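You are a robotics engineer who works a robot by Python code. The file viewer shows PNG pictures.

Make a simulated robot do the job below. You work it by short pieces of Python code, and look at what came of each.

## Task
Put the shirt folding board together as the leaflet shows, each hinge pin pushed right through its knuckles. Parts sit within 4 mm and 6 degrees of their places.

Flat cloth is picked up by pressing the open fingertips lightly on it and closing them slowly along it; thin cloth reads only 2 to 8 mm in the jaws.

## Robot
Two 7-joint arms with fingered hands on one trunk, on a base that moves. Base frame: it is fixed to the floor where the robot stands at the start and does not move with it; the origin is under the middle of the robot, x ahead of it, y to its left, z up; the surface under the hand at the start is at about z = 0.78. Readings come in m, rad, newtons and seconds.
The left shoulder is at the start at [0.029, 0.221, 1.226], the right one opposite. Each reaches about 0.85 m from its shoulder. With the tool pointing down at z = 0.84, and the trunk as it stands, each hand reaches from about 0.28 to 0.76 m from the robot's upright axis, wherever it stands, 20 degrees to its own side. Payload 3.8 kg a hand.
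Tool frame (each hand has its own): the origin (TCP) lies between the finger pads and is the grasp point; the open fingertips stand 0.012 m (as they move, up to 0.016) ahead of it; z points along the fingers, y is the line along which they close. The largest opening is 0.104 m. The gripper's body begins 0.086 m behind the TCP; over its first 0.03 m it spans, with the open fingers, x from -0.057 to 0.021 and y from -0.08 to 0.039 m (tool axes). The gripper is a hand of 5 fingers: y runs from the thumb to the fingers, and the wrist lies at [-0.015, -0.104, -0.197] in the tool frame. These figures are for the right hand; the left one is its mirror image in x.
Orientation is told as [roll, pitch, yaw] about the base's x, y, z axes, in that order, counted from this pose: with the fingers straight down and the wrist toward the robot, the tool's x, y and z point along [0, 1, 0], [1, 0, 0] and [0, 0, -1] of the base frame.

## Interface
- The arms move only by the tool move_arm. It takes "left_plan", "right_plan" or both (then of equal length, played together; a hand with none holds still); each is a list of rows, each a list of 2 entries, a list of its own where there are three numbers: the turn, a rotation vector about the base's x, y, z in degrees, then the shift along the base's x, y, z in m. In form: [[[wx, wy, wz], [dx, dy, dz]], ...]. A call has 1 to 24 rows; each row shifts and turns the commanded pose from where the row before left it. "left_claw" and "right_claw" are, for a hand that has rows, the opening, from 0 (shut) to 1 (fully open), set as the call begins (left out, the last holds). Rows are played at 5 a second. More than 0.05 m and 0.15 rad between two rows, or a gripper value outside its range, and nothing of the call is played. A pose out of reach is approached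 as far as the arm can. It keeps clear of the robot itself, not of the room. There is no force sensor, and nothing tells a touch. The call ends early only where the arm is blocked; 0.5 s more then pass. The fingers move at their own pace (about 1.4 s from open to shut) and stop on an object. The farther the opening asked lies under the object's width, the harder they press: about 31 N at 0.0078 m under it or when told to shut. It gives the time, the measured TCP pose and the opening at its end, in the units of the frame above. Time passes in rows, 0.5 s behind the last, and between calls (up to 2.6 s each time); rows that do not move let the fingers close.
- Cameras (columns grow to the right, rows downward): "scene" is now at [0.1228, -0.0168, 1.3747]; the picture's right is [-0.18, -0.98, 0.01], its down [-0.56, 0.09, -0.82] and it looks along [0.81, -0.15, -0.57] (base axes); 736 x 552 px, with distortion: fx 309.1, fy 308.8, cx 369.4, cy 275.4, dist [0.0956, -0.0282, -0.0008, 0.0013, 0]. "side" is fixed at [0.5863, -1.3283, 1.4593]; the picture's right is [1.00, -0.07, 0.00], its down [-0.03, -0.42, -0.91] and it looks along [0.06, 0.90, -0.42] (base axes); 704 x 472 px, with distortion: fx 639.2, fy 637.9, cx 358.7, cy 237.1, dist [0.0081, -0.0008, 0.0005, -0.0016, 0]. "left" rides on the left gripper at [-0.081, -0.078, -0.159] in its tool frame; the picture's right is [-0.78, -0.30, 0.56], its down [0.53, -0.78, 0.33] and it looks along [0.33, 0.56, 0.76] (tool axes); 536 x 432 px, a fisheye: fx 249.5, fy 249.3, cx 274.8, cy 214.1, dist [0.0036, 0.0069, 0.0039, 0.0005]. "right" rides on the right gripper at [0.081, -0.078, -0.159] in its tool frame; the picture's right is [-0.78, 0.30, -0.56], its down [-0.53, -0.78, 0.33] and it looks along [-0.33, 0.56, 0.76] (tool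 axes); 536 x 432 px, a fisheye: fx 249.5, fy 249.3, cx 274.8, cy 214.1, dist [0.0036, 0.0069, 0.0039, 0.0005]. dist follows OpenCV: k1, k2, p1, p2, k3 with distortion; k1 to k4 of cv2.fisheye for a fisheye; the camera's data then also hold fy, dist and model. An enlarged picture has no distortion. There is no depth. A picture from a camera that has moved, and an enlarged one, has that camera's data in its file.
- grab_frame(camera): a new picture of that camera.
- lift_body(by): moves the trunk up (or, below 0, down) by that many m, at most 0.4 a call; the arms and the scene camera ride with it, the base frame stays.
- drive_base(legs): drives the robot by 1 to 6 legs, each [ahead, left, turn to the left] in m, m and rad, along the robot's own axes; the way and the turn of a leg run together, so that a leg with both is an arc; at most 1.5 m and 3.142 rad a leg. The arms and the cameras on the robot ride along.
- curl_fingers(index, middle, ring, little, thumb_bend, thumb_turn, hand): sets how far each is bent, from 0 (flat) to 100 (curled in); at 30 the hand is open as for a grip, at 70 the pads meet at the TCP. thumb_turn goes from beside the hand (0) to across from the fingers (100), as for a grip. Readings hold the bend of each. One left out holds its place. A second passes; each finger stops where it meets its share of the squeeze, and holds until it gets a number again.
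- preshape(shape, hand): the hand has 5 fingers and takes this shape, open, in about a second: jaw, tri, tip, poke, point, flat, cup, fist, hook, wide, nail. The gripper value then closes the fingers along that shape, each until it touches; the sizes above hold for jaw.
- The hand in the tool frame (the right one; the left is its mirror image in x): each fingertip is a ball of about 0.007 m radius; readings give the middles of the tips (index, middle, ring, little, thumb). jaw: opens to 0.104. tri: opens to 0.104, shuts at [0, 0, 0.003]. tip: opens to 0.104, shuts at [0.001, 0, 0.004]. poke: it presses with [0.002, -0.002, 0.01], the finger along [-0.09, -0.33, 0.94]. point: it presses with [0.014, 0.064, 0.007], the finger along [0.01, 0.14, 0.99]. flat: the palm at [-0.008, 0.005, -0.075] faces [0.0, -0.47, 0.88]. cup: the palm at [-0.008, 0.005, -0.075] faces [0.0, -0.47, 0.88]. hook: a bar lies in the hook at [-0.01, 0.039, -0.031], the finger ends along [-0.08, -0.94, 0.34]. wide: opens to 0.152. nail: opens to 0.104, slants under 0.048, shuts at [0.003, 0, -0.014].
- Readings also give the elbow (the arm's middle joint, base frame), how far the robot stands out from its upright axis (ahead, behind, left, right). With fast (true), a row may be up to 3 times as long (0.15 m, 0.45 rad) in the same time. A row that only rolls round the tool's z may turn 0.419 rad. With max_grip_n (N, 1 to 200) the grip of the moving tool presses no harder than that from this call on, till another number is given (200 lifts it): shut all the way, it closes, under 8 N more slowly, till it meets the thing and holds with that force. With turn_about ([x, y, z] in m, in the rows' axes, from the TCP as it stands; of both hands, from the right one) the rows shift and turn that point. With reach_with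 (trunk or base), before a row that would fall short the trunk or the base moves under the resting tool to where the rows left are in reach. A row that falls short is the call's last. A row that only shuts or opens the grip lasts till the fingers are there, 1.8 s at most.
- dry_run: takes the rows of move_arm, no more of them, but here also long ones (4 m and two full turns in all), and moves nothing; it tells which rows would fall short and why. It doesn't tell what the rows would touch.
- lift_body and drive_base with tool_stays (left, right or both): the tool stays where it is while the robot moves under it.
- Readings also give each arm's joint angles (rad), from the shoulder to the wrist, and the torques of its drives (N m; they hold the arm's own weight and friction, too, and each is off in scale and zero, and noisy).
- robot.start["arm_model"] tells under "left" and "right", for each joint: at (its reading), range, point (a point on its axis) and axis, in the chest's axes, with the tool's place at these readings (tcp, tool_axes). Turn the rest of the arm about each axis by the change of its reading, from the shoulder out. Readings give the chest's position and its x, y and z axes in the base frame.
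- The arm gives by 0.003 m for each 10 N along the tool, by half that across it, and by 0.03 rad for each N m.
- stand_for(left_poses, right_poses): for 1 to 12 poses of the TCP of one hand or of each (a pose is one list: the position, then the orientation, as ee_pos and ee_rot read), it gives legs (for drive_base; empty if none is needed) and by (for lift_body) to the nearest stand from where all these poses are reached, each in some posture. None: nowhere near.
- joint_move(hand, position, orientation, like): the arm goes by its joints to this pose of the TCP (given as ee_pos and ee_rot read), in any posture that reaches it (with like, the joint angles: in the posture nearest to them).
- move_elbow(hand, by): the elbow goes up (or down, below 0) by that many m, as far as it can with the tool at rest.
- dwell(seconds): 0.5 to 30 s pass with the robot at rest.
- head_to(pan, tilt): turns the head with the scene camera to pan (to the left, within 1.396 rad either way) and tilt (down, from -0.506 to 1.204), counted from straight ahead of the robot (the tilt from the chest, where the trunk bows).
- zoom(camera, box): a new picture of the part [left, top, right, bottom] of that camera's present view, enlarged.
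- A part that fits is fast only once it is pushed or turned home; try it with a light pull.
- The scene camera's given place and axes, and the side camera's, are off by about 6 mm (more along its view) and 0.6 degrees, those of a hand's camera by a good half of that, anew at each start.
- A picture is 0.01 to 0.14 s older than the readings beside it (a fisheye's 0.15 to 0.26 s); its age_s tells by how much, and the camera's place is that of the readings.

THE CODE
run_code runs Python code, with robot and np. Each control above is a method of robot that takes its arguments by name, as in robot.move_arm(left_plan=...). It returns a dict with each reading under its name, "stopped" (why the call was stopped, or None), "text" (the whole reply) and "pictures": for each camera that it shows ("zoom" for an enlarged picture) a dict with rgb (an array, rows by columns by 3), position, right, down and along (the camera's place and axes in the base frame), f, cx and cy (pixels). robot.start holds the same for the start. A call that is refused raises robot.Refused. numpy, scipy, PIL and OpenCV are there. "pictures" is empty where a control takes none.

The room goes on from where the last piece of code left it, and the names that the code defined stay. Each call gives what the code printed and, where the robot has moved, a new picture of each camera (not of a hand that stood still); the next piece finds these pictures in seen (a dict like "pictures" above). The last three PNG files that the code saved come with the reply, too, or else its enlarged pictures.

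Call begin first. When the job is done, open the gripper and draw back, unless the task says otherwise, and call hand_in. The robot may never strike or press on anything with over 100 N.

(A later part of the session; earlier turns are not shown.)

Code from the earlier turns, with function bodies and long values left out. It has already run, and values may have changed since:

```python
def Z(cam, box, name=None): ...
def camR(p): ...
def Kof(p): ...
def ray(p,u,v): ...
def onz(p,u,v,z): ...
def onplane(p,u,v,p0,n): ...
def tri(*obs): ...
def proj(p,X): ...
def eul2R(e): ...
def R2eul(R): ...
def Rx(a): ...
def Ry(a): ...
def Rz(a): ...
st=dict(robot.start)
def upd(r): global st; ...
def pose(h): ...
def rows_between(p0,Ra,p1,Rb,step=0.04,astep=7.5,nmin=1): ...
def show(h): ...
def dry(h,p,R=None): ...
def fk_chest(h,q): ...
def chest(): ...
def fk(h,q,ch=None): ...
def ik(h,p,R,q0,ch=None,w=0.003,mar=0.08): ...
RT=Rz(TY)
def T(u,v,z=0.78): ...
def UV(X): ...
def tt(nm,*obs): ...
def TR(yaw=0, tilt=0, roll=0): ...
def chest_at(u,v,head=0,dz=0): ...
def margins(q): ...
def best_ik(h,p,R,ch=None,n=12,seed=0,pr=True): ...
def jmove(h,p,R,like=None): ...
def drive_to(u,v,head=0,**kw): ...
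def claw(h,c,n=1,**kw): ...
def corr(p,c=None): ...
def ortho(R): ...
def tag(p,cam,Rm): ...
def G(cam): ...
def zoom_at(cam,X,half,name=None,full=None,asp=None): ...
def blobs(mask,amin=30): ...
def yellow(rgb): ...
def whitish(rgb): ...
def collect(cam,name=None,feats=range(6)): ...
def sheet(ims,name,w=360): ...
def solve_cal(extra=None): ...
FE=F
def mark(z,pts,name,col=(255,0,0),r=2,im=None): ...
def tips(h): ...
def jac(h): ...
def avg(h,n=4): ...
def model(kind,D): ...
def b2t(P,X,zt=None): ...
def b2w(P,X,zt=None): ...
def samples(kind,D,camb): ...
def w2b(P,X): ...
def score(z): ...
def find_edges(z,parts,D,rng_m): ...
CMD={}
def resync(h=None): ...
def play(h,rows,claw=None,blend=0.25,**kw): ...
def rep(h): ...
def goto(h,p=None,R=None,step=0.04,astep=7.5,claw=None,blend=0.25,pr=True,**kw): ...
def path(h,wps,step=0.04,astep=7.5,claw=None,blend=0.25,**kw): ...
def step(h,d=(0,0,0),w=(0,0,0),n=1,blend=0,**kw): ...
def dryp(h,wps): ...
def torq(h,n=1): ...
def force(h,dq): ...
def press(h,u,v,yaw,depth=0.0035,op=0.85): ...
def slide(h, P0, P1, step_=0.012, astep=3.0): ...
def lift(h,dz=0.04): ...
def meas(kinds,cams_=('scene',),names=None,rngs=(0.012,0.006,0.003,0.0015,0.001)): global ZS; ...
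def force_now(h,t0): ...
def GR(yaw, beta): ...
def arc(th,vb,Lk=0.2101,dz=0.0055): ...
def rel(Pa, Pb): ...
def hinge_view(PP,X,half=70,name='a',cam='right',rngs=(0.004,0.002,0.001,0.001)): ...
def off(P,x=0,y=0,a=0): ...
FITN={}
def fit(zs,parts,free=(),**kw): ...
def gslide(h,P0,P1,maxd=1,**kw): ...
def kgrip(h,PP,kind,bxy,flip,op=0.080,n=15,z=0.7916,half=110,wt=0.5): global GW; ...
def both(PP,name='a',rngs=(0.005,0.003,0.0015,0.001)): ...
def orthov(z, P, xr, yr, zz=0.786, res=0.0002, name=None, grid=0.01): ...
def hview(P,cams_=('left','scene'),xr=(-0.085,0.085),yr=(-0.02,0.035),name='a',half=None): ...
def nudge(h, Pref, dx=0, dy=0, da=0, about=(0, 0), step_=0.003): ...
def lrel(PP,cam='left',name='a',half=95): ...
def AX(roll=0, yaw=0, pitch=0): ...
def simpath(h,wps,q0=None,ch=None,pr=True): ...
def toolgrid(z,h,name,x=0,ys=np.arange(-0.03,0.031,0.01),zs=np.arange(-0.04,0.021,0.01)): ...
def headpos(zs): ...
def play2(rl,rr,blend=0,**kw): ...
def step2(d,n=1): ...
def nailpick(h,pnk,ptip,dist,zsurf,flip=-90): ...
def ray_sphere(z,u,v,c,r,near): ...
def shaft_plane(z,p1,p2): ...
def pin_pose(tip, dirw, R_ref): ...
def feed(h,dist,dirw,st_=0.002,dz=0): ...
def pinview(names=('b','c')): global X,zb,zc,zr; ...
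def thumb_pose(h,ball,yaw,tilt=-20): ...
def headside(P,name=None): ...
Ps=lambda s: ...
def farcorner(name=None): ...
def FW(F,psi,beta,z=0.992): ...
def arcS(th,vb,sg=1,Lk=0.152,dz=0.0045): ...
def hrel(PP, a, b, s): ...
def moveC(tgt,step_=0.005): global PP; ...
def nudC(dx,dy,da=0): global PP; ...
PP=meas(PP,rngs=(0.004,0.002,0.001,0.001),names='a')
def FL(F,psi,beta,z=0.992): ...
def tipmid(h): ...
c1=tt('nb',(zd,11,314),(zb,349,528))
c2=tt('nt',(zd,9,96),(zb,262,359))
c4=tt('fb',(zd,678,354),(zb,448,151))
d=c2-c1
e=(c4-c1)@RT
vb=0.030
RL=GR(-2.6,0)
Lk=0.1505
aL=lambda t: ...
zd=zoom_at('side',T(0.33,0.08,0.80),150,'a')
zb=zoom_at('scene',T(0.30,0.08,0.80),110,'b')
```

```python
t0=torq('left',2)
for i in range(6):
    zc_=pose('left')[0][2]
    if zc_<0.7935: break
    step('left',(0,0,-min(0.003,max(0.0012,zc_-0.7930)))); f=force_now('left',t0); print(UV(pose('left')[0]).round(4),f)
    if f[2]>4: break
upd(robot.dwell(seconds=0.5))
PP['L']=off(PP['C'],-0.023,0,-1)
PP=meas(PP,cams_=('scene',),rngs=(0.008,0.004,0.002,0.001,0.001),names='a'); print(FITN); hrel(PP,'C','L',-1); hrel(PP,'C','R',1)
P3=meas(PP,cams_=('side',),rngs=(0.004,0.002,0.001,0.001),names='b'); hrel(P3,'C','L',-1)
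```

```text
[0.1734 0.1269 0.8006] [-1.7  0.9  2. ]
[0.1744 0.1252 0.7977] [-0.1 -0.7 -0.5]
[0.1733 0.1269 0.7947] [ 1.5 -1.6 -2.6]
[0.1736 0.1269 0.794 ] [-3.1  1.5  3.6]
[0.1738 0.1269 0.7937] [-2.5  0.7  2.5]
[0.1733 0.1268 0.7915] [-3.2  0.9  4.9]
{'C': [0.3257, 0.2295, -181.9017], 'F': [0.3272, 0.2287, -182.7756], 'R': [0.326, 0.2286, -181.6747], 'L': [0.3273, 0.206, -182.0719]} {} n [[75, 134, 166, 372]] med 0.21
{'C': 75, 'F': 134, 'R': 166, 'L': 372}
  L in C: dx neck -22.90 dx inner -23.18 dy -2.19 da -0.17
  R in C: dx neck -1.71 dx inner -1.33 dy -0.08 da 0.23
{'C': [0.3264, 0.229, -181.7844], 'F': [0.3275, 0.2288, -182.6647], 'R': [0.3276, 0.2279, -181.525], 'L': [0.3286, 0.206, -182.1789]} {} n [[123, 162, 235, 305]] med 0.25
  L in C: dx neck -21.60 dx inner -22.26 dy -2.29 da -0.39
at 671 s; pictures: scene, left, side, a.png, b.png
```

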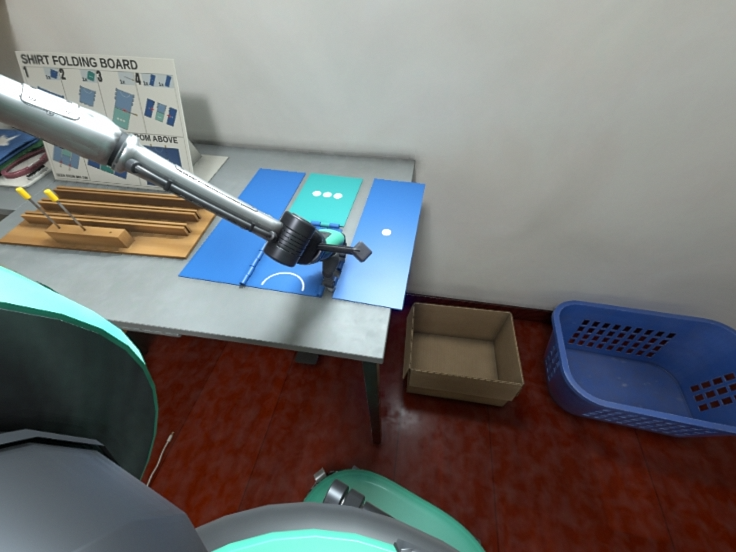

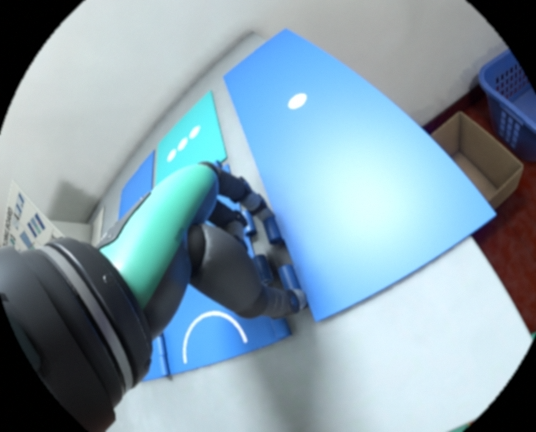

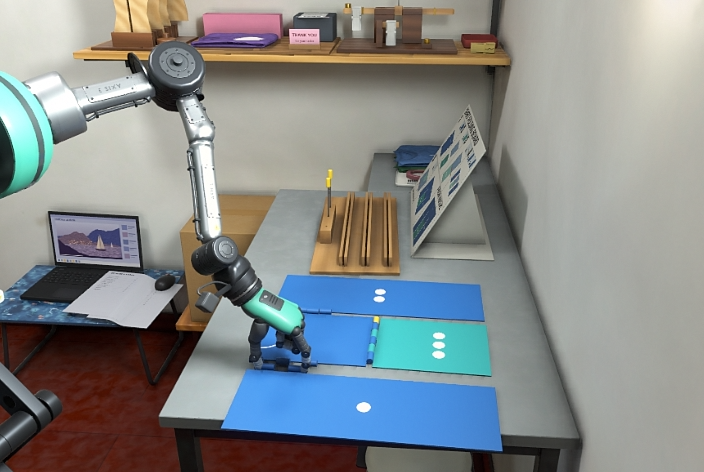

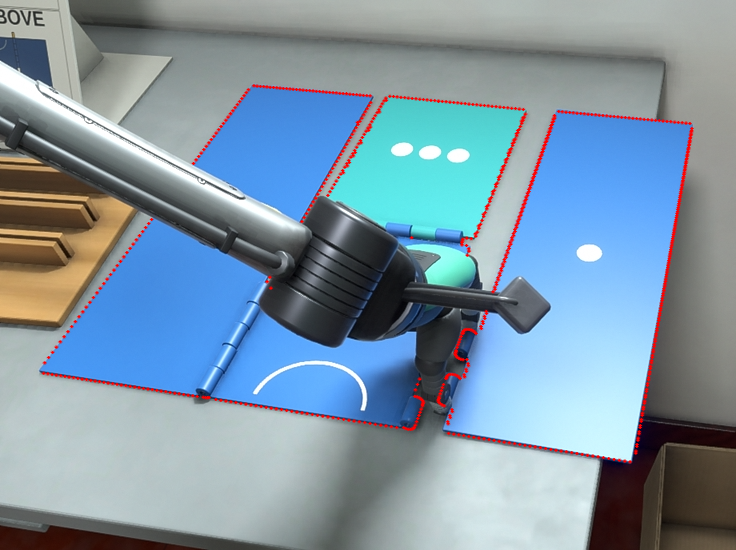

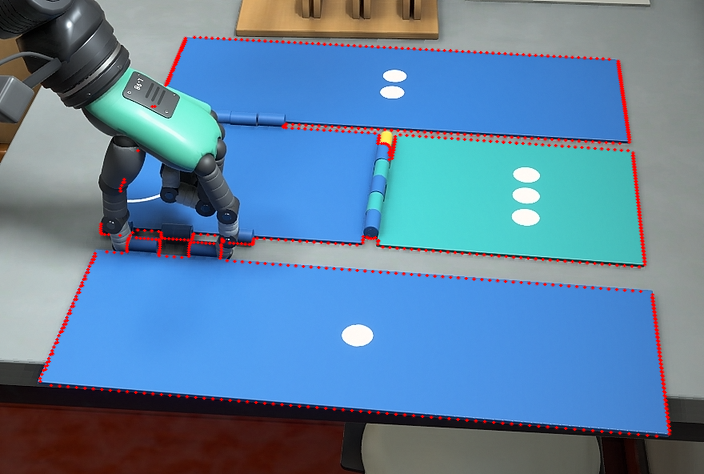

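```python
GW=st['left_gripper_width']
step('left',(0,0,0.0015)); rep('left')
PS={k:v.copy() for k,v in P3.items()}
def nudL(h,dx,dy,da=0):
    global PS
    nudge(h,PS['L'],dx/1000,dy/1000,da,about=(-0.08485,0.15),step_=0.002); upd(robot.dwell(seconds=0.5))
    PS['L']=off(PS['L'],dx/1000,dy/1000)
    PS=meas(PS,cams_=('side',),rngs=(0.004,0.002,0.001,0.001),names='a')
    return hrel(PS,'C','L',-1)
o=nudL('left',2.5,1.6)
for i in range(4):
    dy=o[:,1].mean()
    if abs(dy)<0.4: break
    o=nudL('left',0.0,-0.7*dy)
```

```text
left at [0.1732 0.1268 0.792 ] off mm [-0.8  1.8 -2.4] deg [ 0.1  0.1 -0.2] w 0.0617 elb [-0.03  0.34  1.23]
left at [0.1719 0.1294 0.7931] off mm [-0.6  1.8 -1.3] deg [ 0.1  0.1 -0.3] w 0.0617 elb [-0.03  0.34  1.24]
{'C': [0.3265, 0.229, -181.8221], 'F': [0.3274, 0.2287, -182.6587], 'R': [0.3276, 0.2278, -181.5368], 'L': [0.3276, 0.2085, -182.3994]} {} n [[133, 161, 236, 288]] med 0.25
  L in C: dx neck -18.47 dx inner -19.43 dy -0.87 da -0.58
left at [0.1731 0.1288 0.7922] off mm [ 1.2  1.3 -2.2] deg [ 0.1  0.1 -0.2] w 0.0617 elb [-0.03  0.34  1.24]
{'C': [0.3266, 0.2289, -181.8785], 'F': [0.3274, 0.2287, -182.6598], 'R': [0.3276, 0.2278, -181.525], 'L': [0.3269, 0.2085, -182.2832]} {} n [[130, 158, 232, 286]] med 0.23
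  L in C: dx neck -18.96 dx inner -19.64 dy -0.29 da -0.40
at 673 s; pictures: scene, left, side, a.png
```

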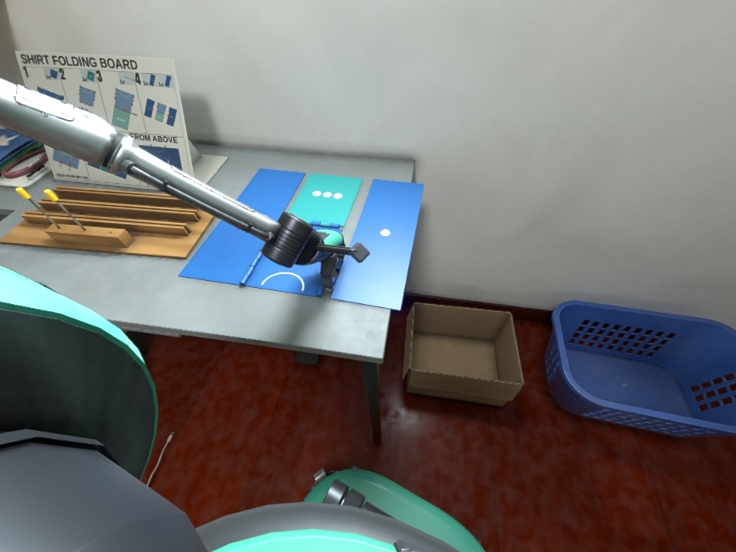

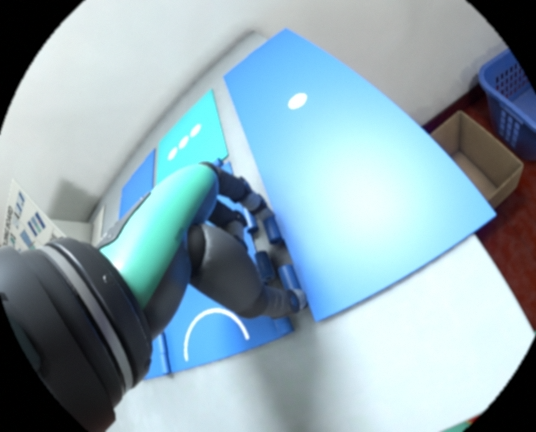

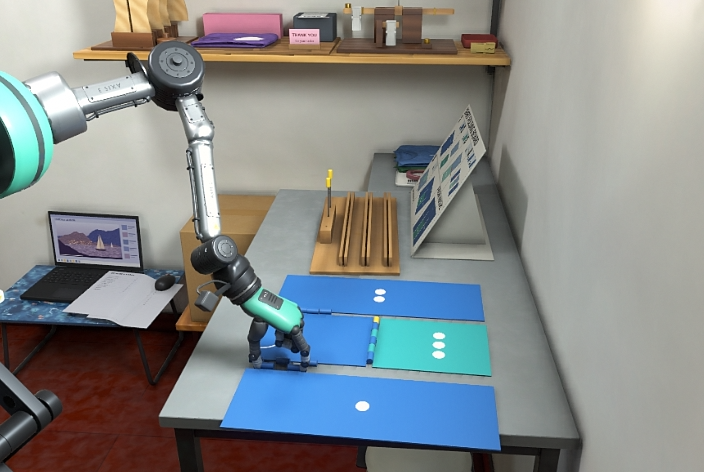

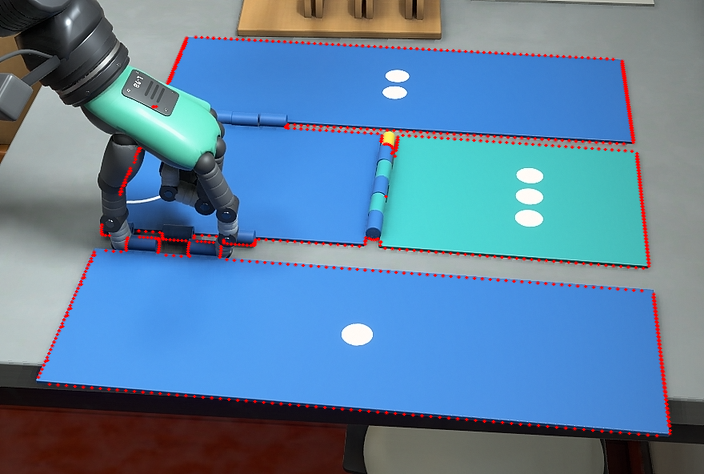

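```python
claw('left',0.0,max_grip_n=5); claw('left',0.070/0.104); claw('left',0.080/0.104); claw('left',0.080/0.104)
lift('left',0.05)
goto('left',T(0.12,0.30,0.93),GR(-10,0))
PS=meas(PS,cams_=('side',),rngs=(0.004,0.002,0.001,0.001),names='b'); hrel(PS,'C','L',-1); hrel(PS,'C','R',1)
PP=meas(PS,cams_=('scene',),rngs=(0.004,0.002,0.001,0.001),names='a'); hrel(PP,'C','L',-1); hrel(PP,'C','R',1)
```

```text
left width 0.0644 bend [46.0, 100.0, 100.0, 100.0, 44.0, 100.0] t 674.1
left width 0.07 bend [43.0, 100.0, 100.0, 100.0, 42.0, 100.0] t 675.0
left width 0.0809 bend [39.0, 93.0, 97.0, 97.0, 39.0, 99.0] t 675.9
left width 0.0809 bend [39.0, 93.0, 95.0, 96.0, 39.0, 99.0] t 676.4
left at [0.1178 0.3017 0.9285] off mm [-1.6  1.2 -1.1] deg [-0.1  0.1  0. ] w 0.0809 elb [-0.19  0.37  1.38]
{'C': [0.3267, 0.2288, -181.8802], 'F': [0.3274, 0.2287, -182.653], 'R': [0.3275, 0.2278, -181.562], 'L': [0.3251, 0.2118, -181.296]} {} n [[169, 158, 246, 296]] med 0.19
  L in C: dx neck -19.07 dx inner -18.09 dy 0.15 da 0.58
  R in C: dx neck -2.08 dx inner -1.55 dy -0.32 da 0.32
{'C': [0.3256, 0.2294, -181.8463], 'F': [0.3269, 0.2287, -182.7939], 'R': [0.326, 0.2285, -181.6733], 'L': [0.324, 0.2116, -181.2455]} {} n [[174, 135, 185, 377]] med 0.19
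  L in C: dx neck -19.91 dx inner -18.90 dy 0.20 da 0.60
  R in C: dx neck -1.52 dx inner -1.23 dy -0.17 da 0.17
at 680 s; pictures: scene, left, side, b.png, a.png
```

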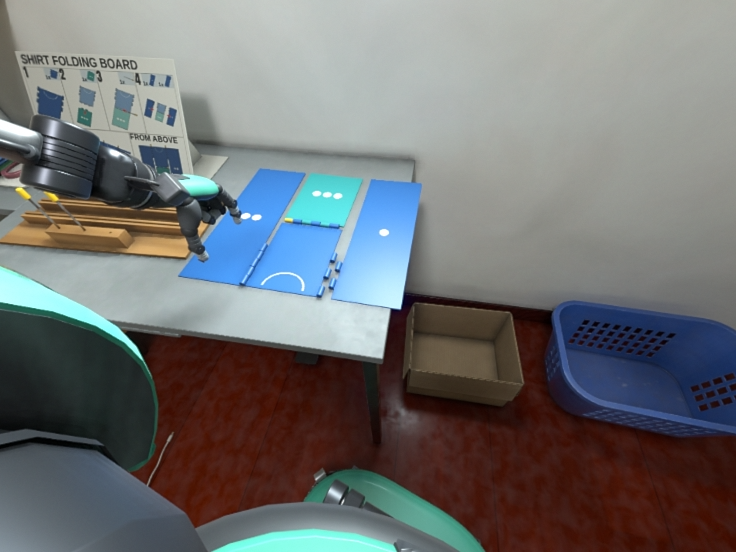

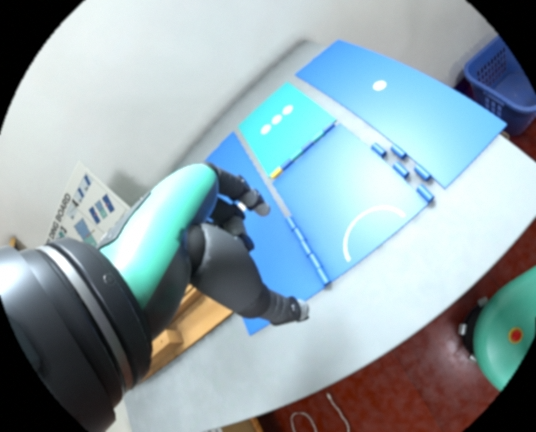

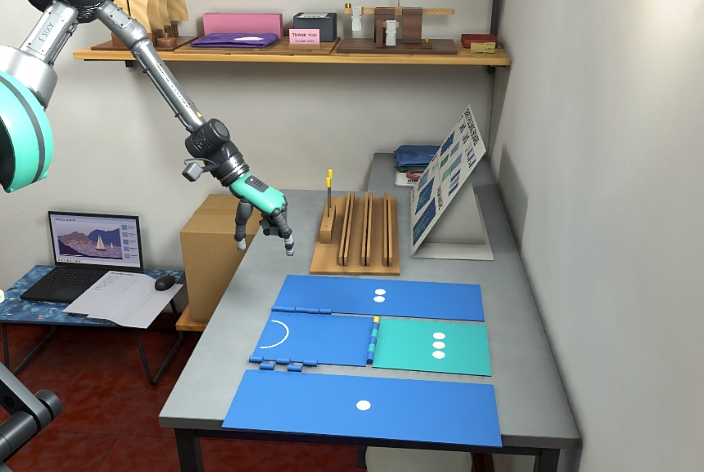

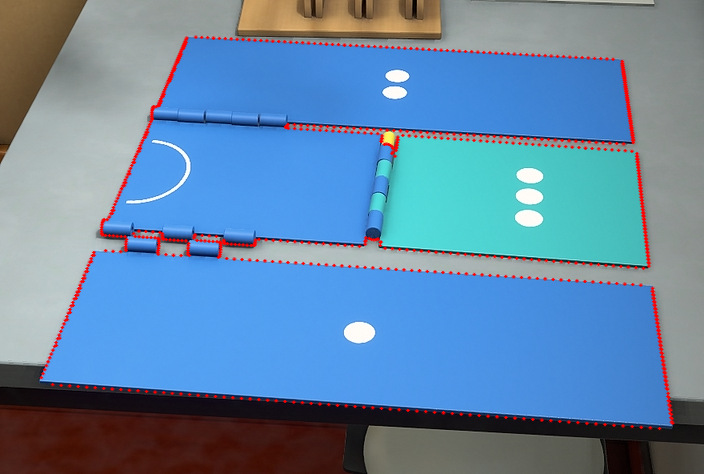

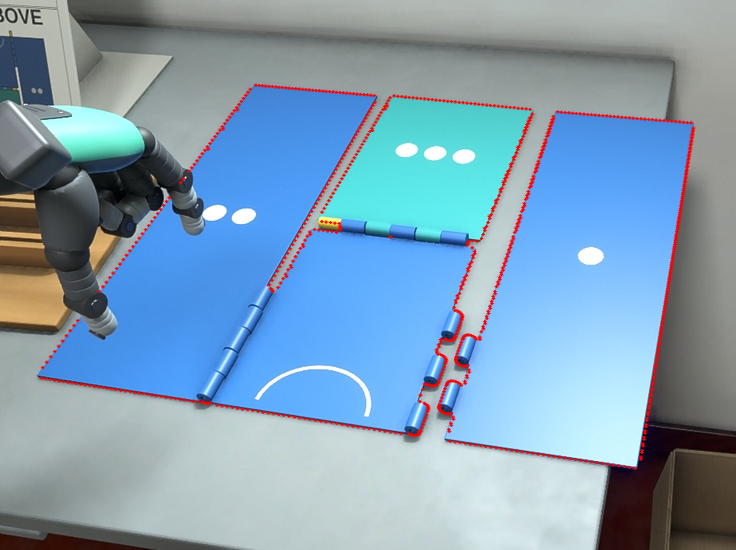

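```python
goto('left',T(0.10,0.34,1.0),GR(-15,0))
pL=T(0.10,0.32,1.03); RL_=TR(-25)
qs=best_ik('left',pL,RL_,n=8)
q=min(qs,key=lambda q:np.linalg.norm(q-np.array([0.5,0.6,-0.5,1.9,0.4,-1.4,0.5])))
jmove('left',pL,RL_,like=q); resync(); rep('left'); print(st['left_joint angles'])
drive_to(-0.34,0.13,8); resync(); upd(robot.head_to(pan=-0.05,tilt=0.85)); resync(); rep('left'); rep('right')
PP=meas(PP,cams_=('scene',),rngs=(0.005,0.003,0.002,0.001,0.001),names='a'); hrel(PP,'C','L',-1); hrel(PP,'C','R',1)
```

```text
left at [0.1    0.3431 0.9985] off mm [-0.   2.4 -1.1] deg [ 0.  -0.2  0. ] w 0.0809 elb [-0.24  0.34  1.42]
   [-0.12  0.77  0.95  2.16  1.22 -1.78 -0.21] m 0.23 elb [-0.22  0.38  0.99]
   [-0.05  0.73  0.93  2.16  1.17 -1.84 -0.24] m 0.17 elb [-0.21  0.37  0.98]
   [ 0.53  2.49 -0.9   2.16 -0.38  0.44  2.33] m 0.08 elb [-0.27  0.37  1.39]
   [ 0.53  2.49 -0.9   2.16 -0.38  0.44  2.33] m 0.08 elb [-0.27  0.37  1.39]
left pos [ 0.4742 -0.2228  1.0305] rot [  0.2   0.  -32.9] w 0.0809 q [-0.567, 0.939, 1.143, 2.162, 1.417, -1.484, -0.134] elb [0.1267, -0.0644, 1.0587]
left at [0.0988 0.3199 1.0305] off mm [0. 0. 0.] deg [0. 0. 0.] w 0.0809 elb [-0.27  0.43  1.06]
[-0.567, 0.939, 1.143, 2.162, 1.417, -1.484, -0.134]
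base at [-0.3416  0.1331] head 7.806225322921506
left at [-0.0707  0.6438  1.0305] off mm [0. 0. 0.] deg [0. 0. 0.] w 0.0809 elb [-0.45  0.59  1.06]
right at [ 0.1484 -0.1733  0.9697] off mm [0. 0. 0.] deg [0. 0. 0.] w 0.0808 elb [-0.22 -0.29  1.  ]
{'C': [0.326, 0.2291, -181.8768], 'F': [0.3271, 0.2284, -182.827], 'R': [0.3258, 0.2278, -181.8133], 'L': [0.3249, 0.212, -181.4691]} {} n [[202, 183, 219, 365]] med 0.19
  L in C: dx neck -18.59 dx inner -17.91 dy -0.13 da 0.41
  R in C: dx neck -1.51 dx inner -1.40 dy 0.20 da 0.06
at 690 s; pictures: scene, right, left, side, a.png
```

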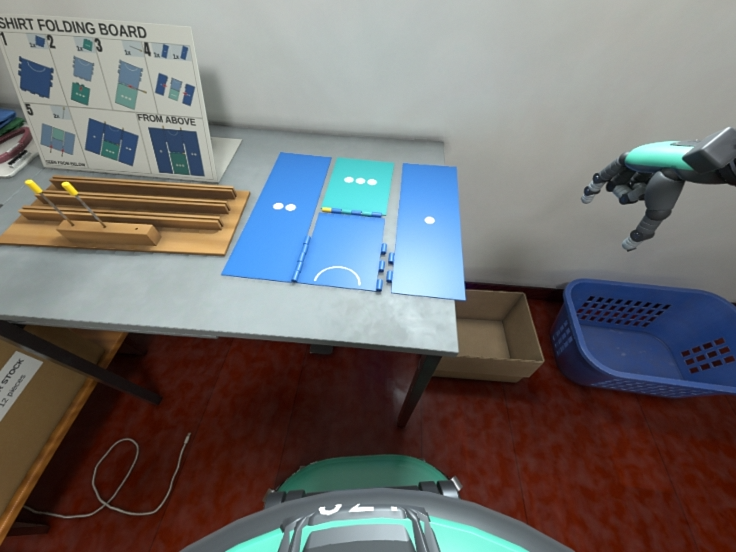

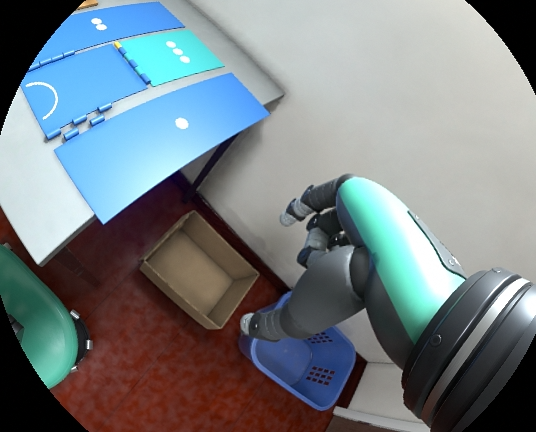

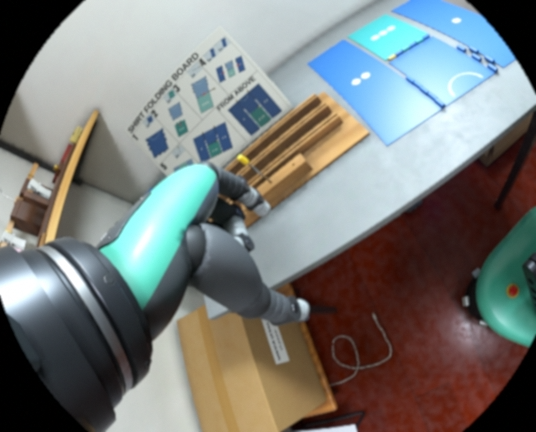

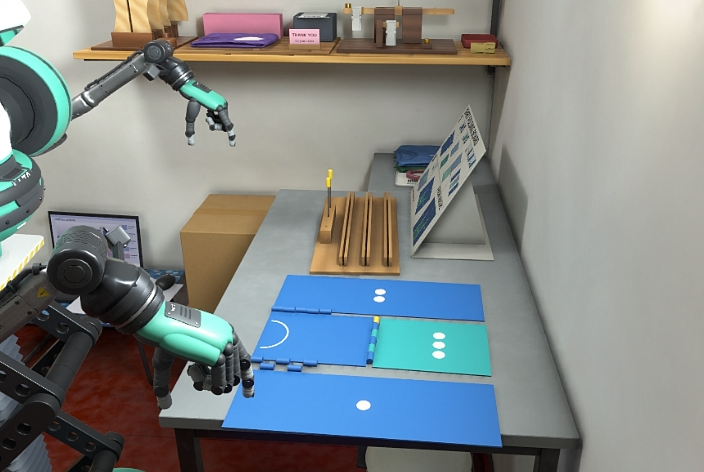

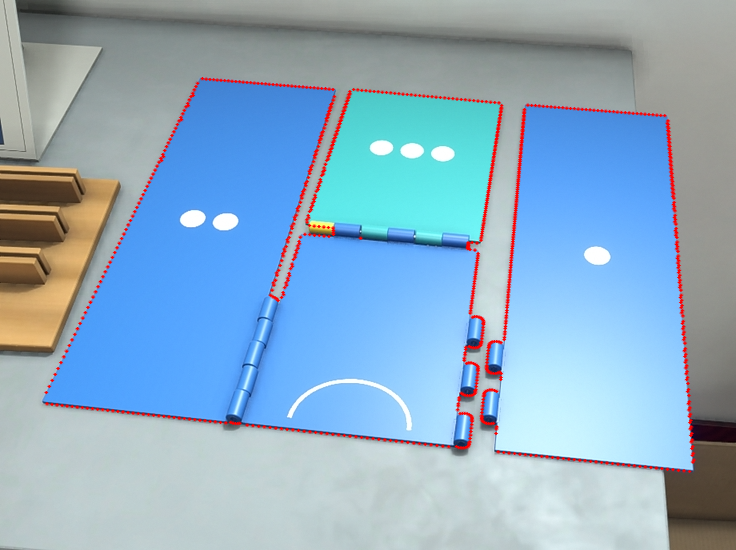

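```python
Rp=TR(PP['C'][2]+180)
xo=-(0.08485+0.006+0.1445)
g=b2w(PP['L'],[xo-0.007-0.009,0.008,0])[0]
dryp('right',[(g+[0,0,0.08],Rp),(g+[0,0,0.007],Rp),(g+[0,0,0.007]+RT[:,1]*0.03,Rp)])
goto('right',g+[0,0,0.07],Rp,claw=0.098/0.104); claw('right',0.098/0.104)
ft=np.array(st['right_fingertips'])[[0,4]]; print(ft)
goto('right',g+[0,0,0.0050+ft[:,2].mean()],Rp,step=0.012,blend=0); upd(robot.dwell(seconds=0.5))
print([(w2b(PP['L'],t)*1000).round(1) for t in tips('right')[[0,4]]], st['right_joint angles'])
tp=tips('right')[[0,4]]
zr=zoom_at('right',g,90); mark(zr,b2w(PP['L'],[[xo,y,0.003] for y in np.arange(-0.08,0.09,0.01)]),'a',im=mark(zr,tp,None,col=(0,255,0)))
zb=zoom_at('scene',g,45); mark(zb,tp,'b',col=(0,255,0))
zc=zoom_at('side',g,70); mark(zc,tp,'c',col=(0,255,0))
```

```text
every row is in reach
right at [ 0.312  -0.0373  0.8492] off mm [ 1.2  1.3 -0.6] deg [0.  0.2 0.1] w 0.0955 elb [-0.09 -0.17  0.98]
right width 0.0955 bend [32.0, 93.0, 95.0, 96.0, 34.0, 98.0] t 691.8
[[-0.0005  0.0553  0.0033]
 [ 0.0003 -0.0567  0.002 ]]
right at [ 0.3101 -0.0388  0.7859] off mm [-0.4  0.3 -1.7] deg [-0.1 -0.1  0.1] w 0.0955 elb [-0.1  -0.17  0.96]
[array([-252. ,  -46.7,    2.9]), array([-250.6,   65.2,    4. ])] [0.611, 0.403, -0.384, 1.347, 0.251, -1.122, 0.468]
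at 694 s; pictures: scene, right, side, a.png, b.png, c.png
```

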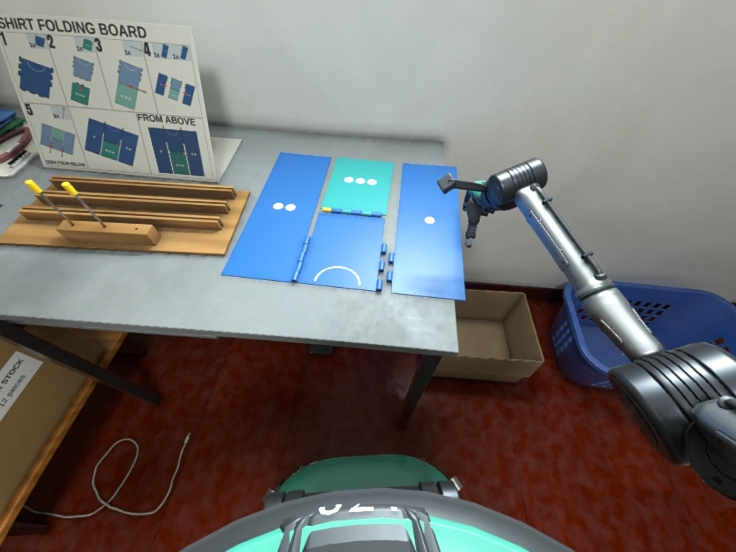

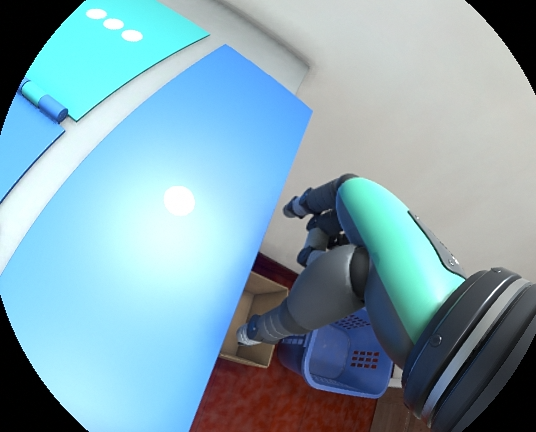

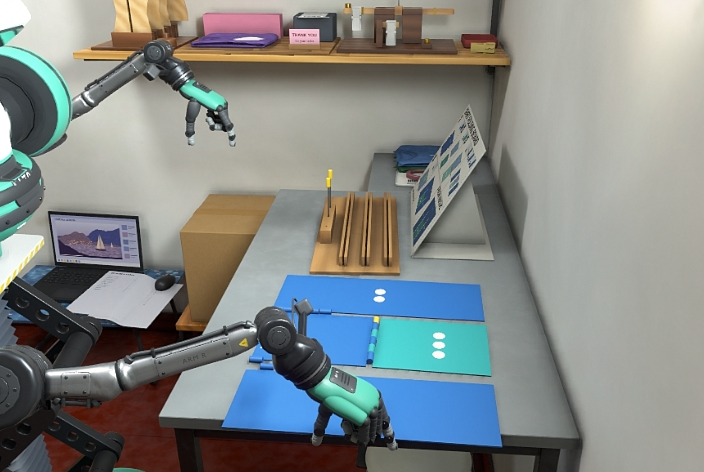

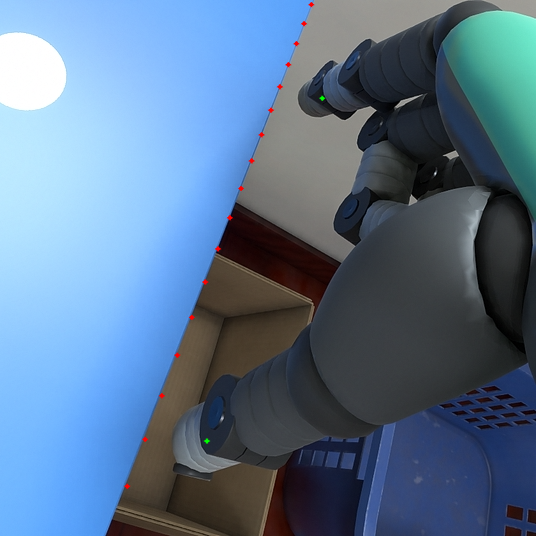

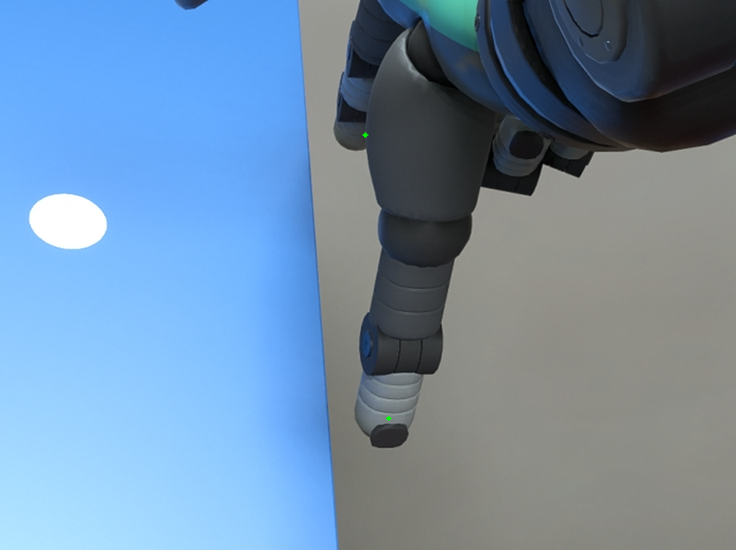

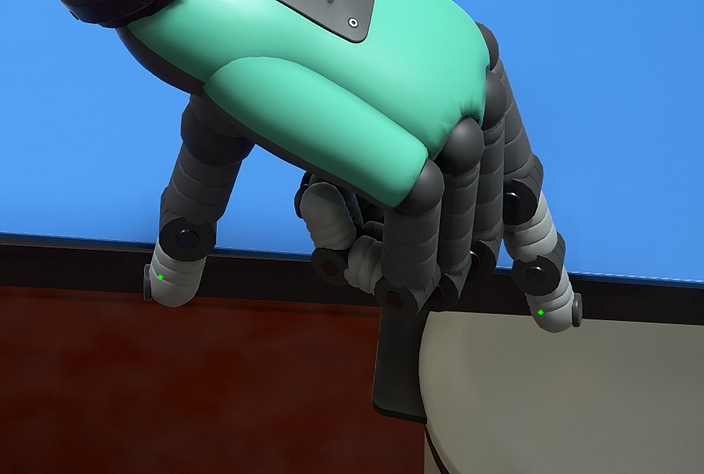

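```python
def pushL(dx,dy=0,da=0,exp=True):
    global PP
    nudge('right',PP['C'],dx/1000,dy/1000,da,about=(-0.08485,0.15),step_=0.002); upd(robot.dwell(seconds=0.5))
    if exp: PP['L']=off(PP['L'],0.7*dx/1000,0)
    PP=meas(PP,rngs=(0.004,0.002,0.001,0.001),names='a')
    if min(FITN[k] for k in PP)<80: raise RuntimeError('bad fit')
    print('   C moved',rel(C0_,PP['C'])); return hrel(PP,'C','L',-1)
GW=0.05; C0_=PP['C'].copy()
o=pushL(5,exp=False)
for i in range(4):
    if o[:,0].mean()>-15.5: break
    o=pushL(2,exp=False)
```

```text
right at [ 0.3102 -0.0346  0.7872] off mm [-0.4 -0.5 -0.4] deg [ 0.1 -0.   0.1] w 0.0955 elb [-0.1  -0.16  0.96]
{'C': [0.326, 0.2291, -181.8756], 'F': [0.3272, 0.2283, -182.8376], 'R': [0.3258, 0.2278, -181.8203], 'L': [0.3249, 0.212, -181.5164]} {} n [[208, 179, 244, 359]] med 0.23
   C moved [-0.03 -0.02  0.  ]
  L in C: dx neck -18.34 dx inner -17.73 dy 0.05 da 0.36
right at [ 0.3104 -0.0315  0.788 ] off mm [-0.3  0.6  0.4] deg [-0.1 -0.1  0.1] w 0.0955 elb [-0.1  -0.16  0.96]
{'C': [0.326, 0.2292, -181.8767], 'F': [0.3272, 0.2284, -182.8365], 'R': [0.3258, 0.2279, -181.8203], 'L': [0.3249, 0.2121, -181.5111]} {} n [[206, 179, 244, 357]] med 0.22
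   C moved [ 0.03 -0.02  0.  ]
  L in C: dx neck -18.36 dx inner -17.75 dy 0.05 da 0.37
right at [ 0.3106 -0.0292  0.7872] off mm [-0.2  0.9 -0.4] deg [-0.1 -0.1  0.1] w 0.0955 elb [-0.1  -0.16  0.96]
{'C': [0.326, 0.2291, -181.8778], 'F': [0.3271, 0.2284, -182.829], 'R': [0.3258, 0.2279, -181.8214], 'L': [0.3251, 0.2139, -181.5911]} {} n [[203, 181, 223, 357]] med 0.21
   C moved [ 0.01  0.02 -0.  ]
  L in C: dx neck -16.21 dx inner -15.73 dy -0.04 da 0.29
right at [ 0.3106 -0.0279  0.7873] off mm [-0.3  0.2 -0.3] deg [-0.1 -0.1  0.1] w 0.0947 elb [-0.1  -0.16  0.96]
{'C': [0.326, 0.2292, -181.8619], 'F': [0.3271, 0.2284, -182.837], 'R': [0.3258, 0.2279, -181.8183], 'L': [0.3254, 0.216, -181.6791]} {} n [[200, 185, 229, 358]] med 0.21
   C moved [0.03 0.02 0.01]
  L in C: dx neck -13.82 dx inner -13.52 dy -0.09 da 0.18
at 698 s; pictures: scene, right, side, a.png
```

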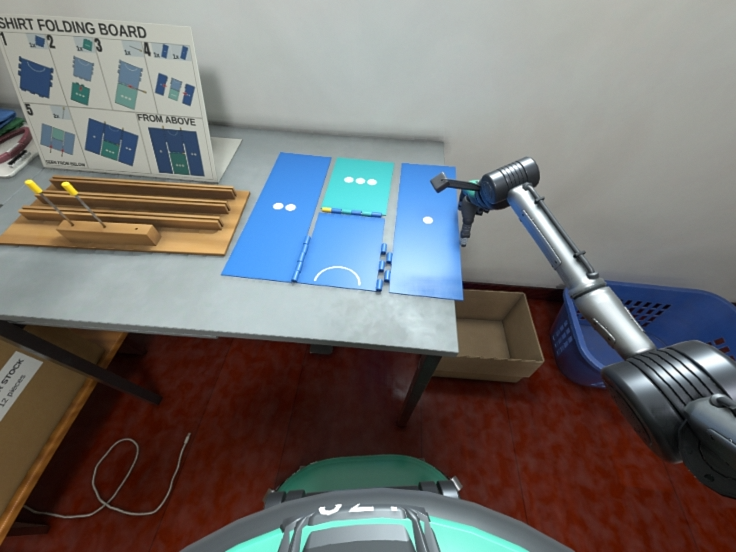

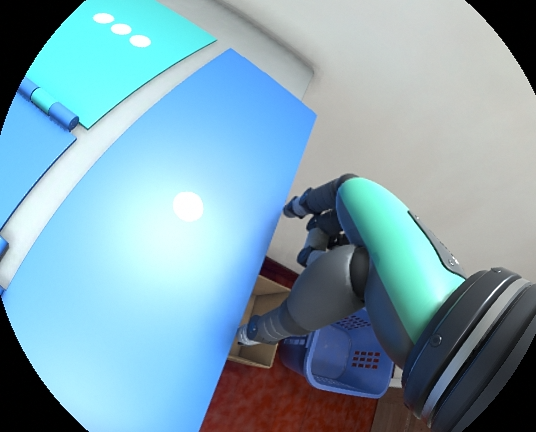

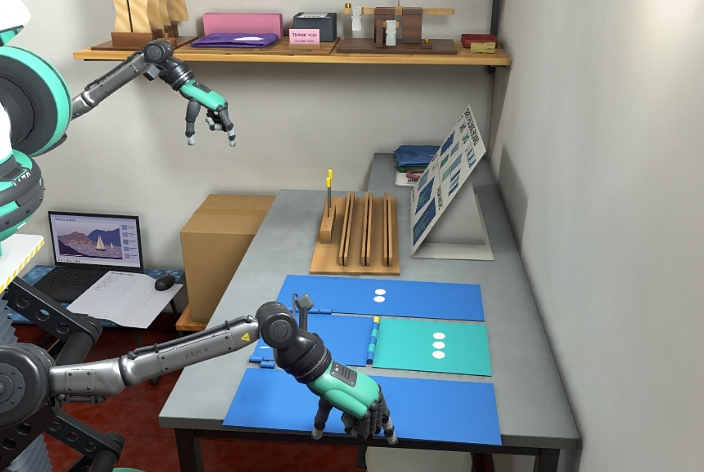

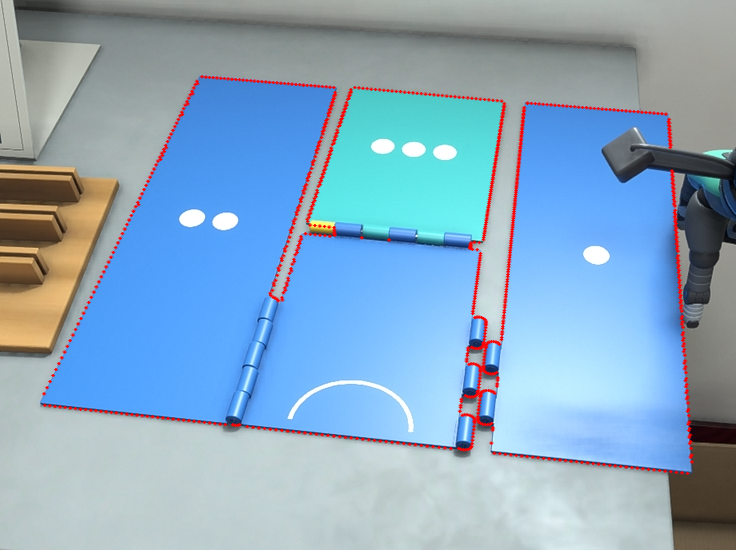

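```python
for i in range(10):
    dx=-o[:,0].mean(); dy=o[:,1].mean(); da=PP['L'][2]-PP['C'][2]
    if dx<0.45: break
    o=pushL(min(2.2,0.75*dx),-0.4*dy,-0.3*da)
    if abs(rel(C0_,PP['C'])[0])>0.8: break
hview(PP['C'],('scene',),xr=(-0.11,-0.06),yr=(0.07,0.225),name='b')
hview(PP['C'],('scene',),xr=(0.06,0.11),yr=(0.07,0.225),name='c')
```

```text
right at [ 0.3112 -0.0273  0.788 ] off mm [ 0.5 -1.2  0.4] deg [-0.1 -0.1  0.2] w 0.0947 elb [-0.1  -0.16  0.96]
{'C': [0.326, 0.229, -181.8474], 'F': [0.327, 0.2282, -182.826], 'R': [0.3258, 0.2277, -181.8268], 'L': [0.3257, 0.2176, -181.7671]} {} n [[193, 181, 228, 345]] med 0.2
   C moved [-0.18  0.03  0.03]
  L in C: dx neck -11.59 dx inner -11.46 dy -0.20 da 0.08
right at [ 0.3107 -0.0243  0.7869] off mm [ 0.  -0.4 -0.7] deg [-0.1 -0.1  0.2] w 0.0947 elb [-0.1  -0.15  0.96]
{'C': [0.3259, 0.229, -181.8828], 'F': [0.327, 0.2284, -182.8264], 'R': [0.3258, 0.2278, -181.8132], 'L': [0.3259, 0.2203, -181.8227]} {} n [[181, 185, 232, 340]] med 0.2
   C moved [-0.1   0.06 -0.01]
  L in C: dx neck -8.99 dx inner -8.89 dy -0.30 da 0.06
right at [ 0.3109 -0.0209  0.7878] off mm [0.4 0.8 0.2] deg [-0.1 -0.1  0.2] w 0.0948 elb [-0.1  -0.15  0.96]
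{'C': [0.3259, 0.2289, -181.8875], 'F': [0.3271, 0.2283, -182.8369], 'R': [0.3257, 0.2277, -181.8264], 'L': [0.326, 0.2224, -181.8843]} {} n [[174, 180, 232, 333]] med 0.19
   C moved [-0.24  0.08 -0.01]
  L in C: dx neck -6.50 dx inner -6.50 dy -0.27 da 0.00
right at [ 0.3112 -0.0193  0.7865] off mm [ 0.7  0.2 -1.1] deg [ 0.1 -0.1  0.2] w 0.0948 elb [-0.1  -0.15  0.96]
{'C': [0.3259, 0.229, -181.9145], 'F': [0.3271, 0.2283, -182.8348], 'R': [0.3258, 0.2279, -181.8156], 'L': [0.3259, 0.2251, -181.8752]} {} n [[164, 182, 226, 327]] med 0.19
   C moved [-0.17  0.06 -0.04]
  L in C: dx neck -4.04 dx inner -3.97 dy -0.18 da 0.04
right at [ 0.3096 -0.0168  0.7868] off mm [-0.9  0.6 -0.8] deg [ 0.1 -0.1  0.2] w 0.0948 elb [-0.1  -0.15  0.96]
{'C': [0.3258, 0.2289, -181.9252], 'F': [0.327, 0.2283, -182.8354], 'R': [0.3258, 0.2278, -181.8085], 'L': [0.3256, 0.2265, -181.941]} {} n [[160, 181, 229, 312]] med 0.18
   C moved [-0.2   0.14 -0.05]
  L in C: dx neck -2.37 dx inner -2.39 dy 0.16 da -0.02
right at [ 0.3102 -0.015   0.7877] off mm [-0.4  0.6  0.1] deg [-0.1 -0.1  0.2] w 0.0948 elb [-0.1  -0.15  0.96]
{'C': [0.3259, 0.2289, -181.9173], 'F': [0.327, 0.2283, -182.8387], 'R': [0.3257, 0.2277, -181.8288], 'L': [0.3257, 0.2284, -181.9461]} {} n [[130, 179, 228, 296]] med 0.18
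   C moved [-0.23  0.12 -0.04]
  L in C: dx neck -0.41 dx inner -0.46 dy 0.18 da -0.03
scene camera in board frame [-0.102  0.541  0.518]
scene camera in board frame [-0.102  0.541  0.518]
at 705 s; pictures: scene, right, side, a.png, b.png, c.png
```

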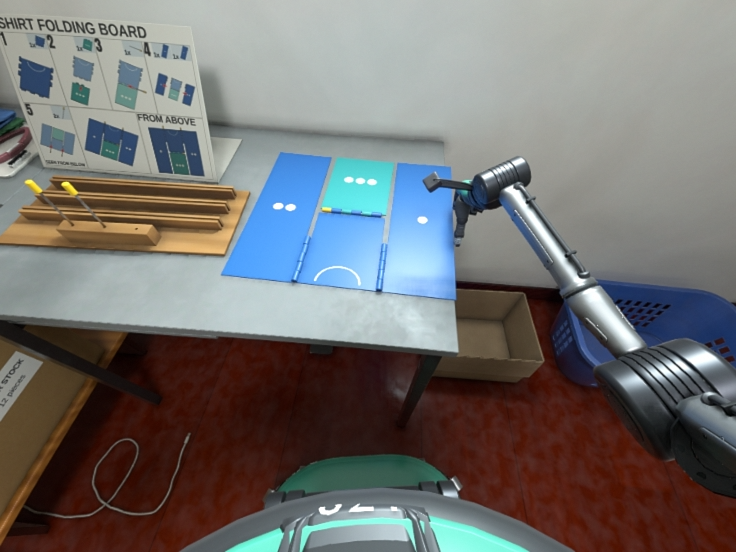

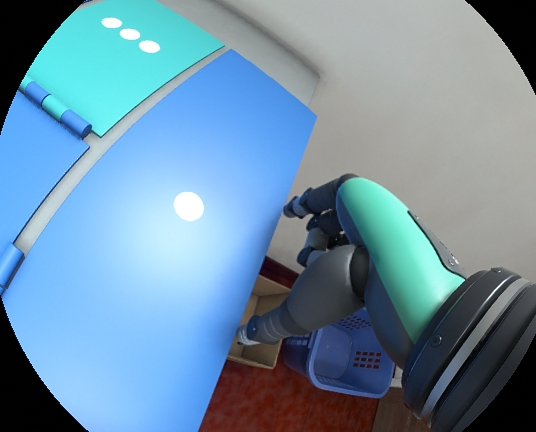

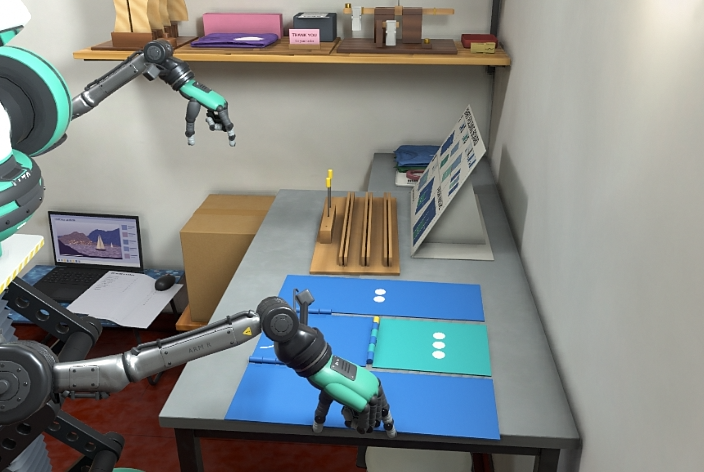

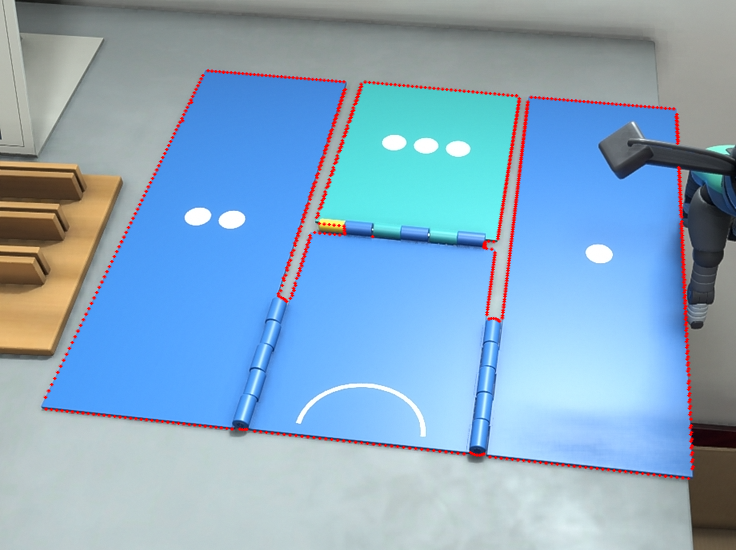

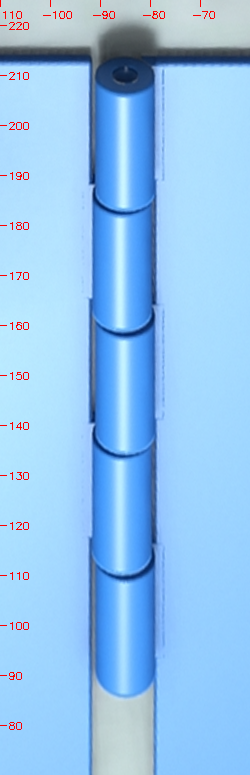

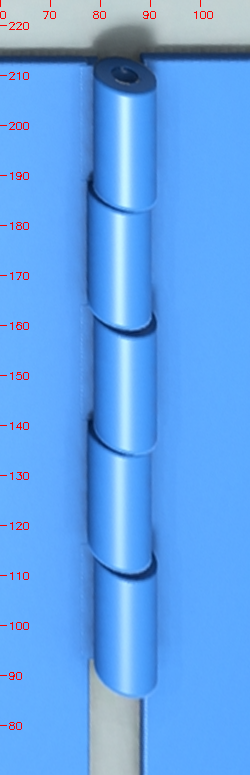

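```python
nudge('right',PP['C'],-0.012,0,0,step_=0.004)
goto('right',CMD['right'][0]+[0,0,0.06],step=0.02,pr=False); goto('right',T(0.16,-0.08,0.98),TR(20))
PP=meas(PP,rngs=(0.004,0.002,0.001,0.001),names='a'); hrel(PP,'C','L',-1); hrel(PP,'C','R',1)
drive_to(-0.35,0.43,0); resync(); upd(robot.head_to(pan=0.3,tilt=0.85)); resync(); rep('left'); rep('right')
print(st['left_joint angles'])
zs=[zoom_at('scene',FE[1],22),zoom_at('side',FE[1],12)]
mark(zs[0],[FE[1],FE[2]],'b'); mark(zs[1],[FE[1],FE[2]],'c')
```

```text
right at [ 0.3099 -0.0278  0.7878] off mm [-0.3 -0.2  0.2] deg [ 0.1 -0.1  0.2] w 0.0948 elb [-0.1  -0.16  0.96]
right at [ 0.1589 -0.0818  0.9788] off mm [-0.8 -1.3 -0.9] deg [-0.2 -0.2  0.2] w 0.0948 elb [-0.17 -0.27  0.99]
{'C': [0.326, 0.2289, -181.8931], 'F': [0.3269, 0.2282, -182.834], 'R': [0.3258, 0.2276, -181.8339], 'L': [0.3255, 0.2282, -181.8706]} {} n [[129, 181, 217, 305]] med 0.19
  L in C: dx neck -0.81 dx inner -0.77 dy 0.41 da 0.02
  R in C: dx neck -1.52 dx inner -1.42 dy 0.19 da 0.06
base at [-0.3495  0.4287] head -0.32977536793618256
left at [-0.004   0.8948  1.0304] off mm [0. 0. 0.] deg [0. 0. 0.] w 0.0809 elb [-0.39  0.9   1.06]
right at [0.1164 0.1452 0.9795] off mm [0. 0. 0.] deg [0. 0. 0.] w 0.0948 elb [-0.23  0.01  0.99]
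[-0.565, 0.941, 1.141, 2.162, 1.415, -1.484, -0.133]
at 713 s; pictures: scene, right, left, side, a.png, b.png, c.png
```

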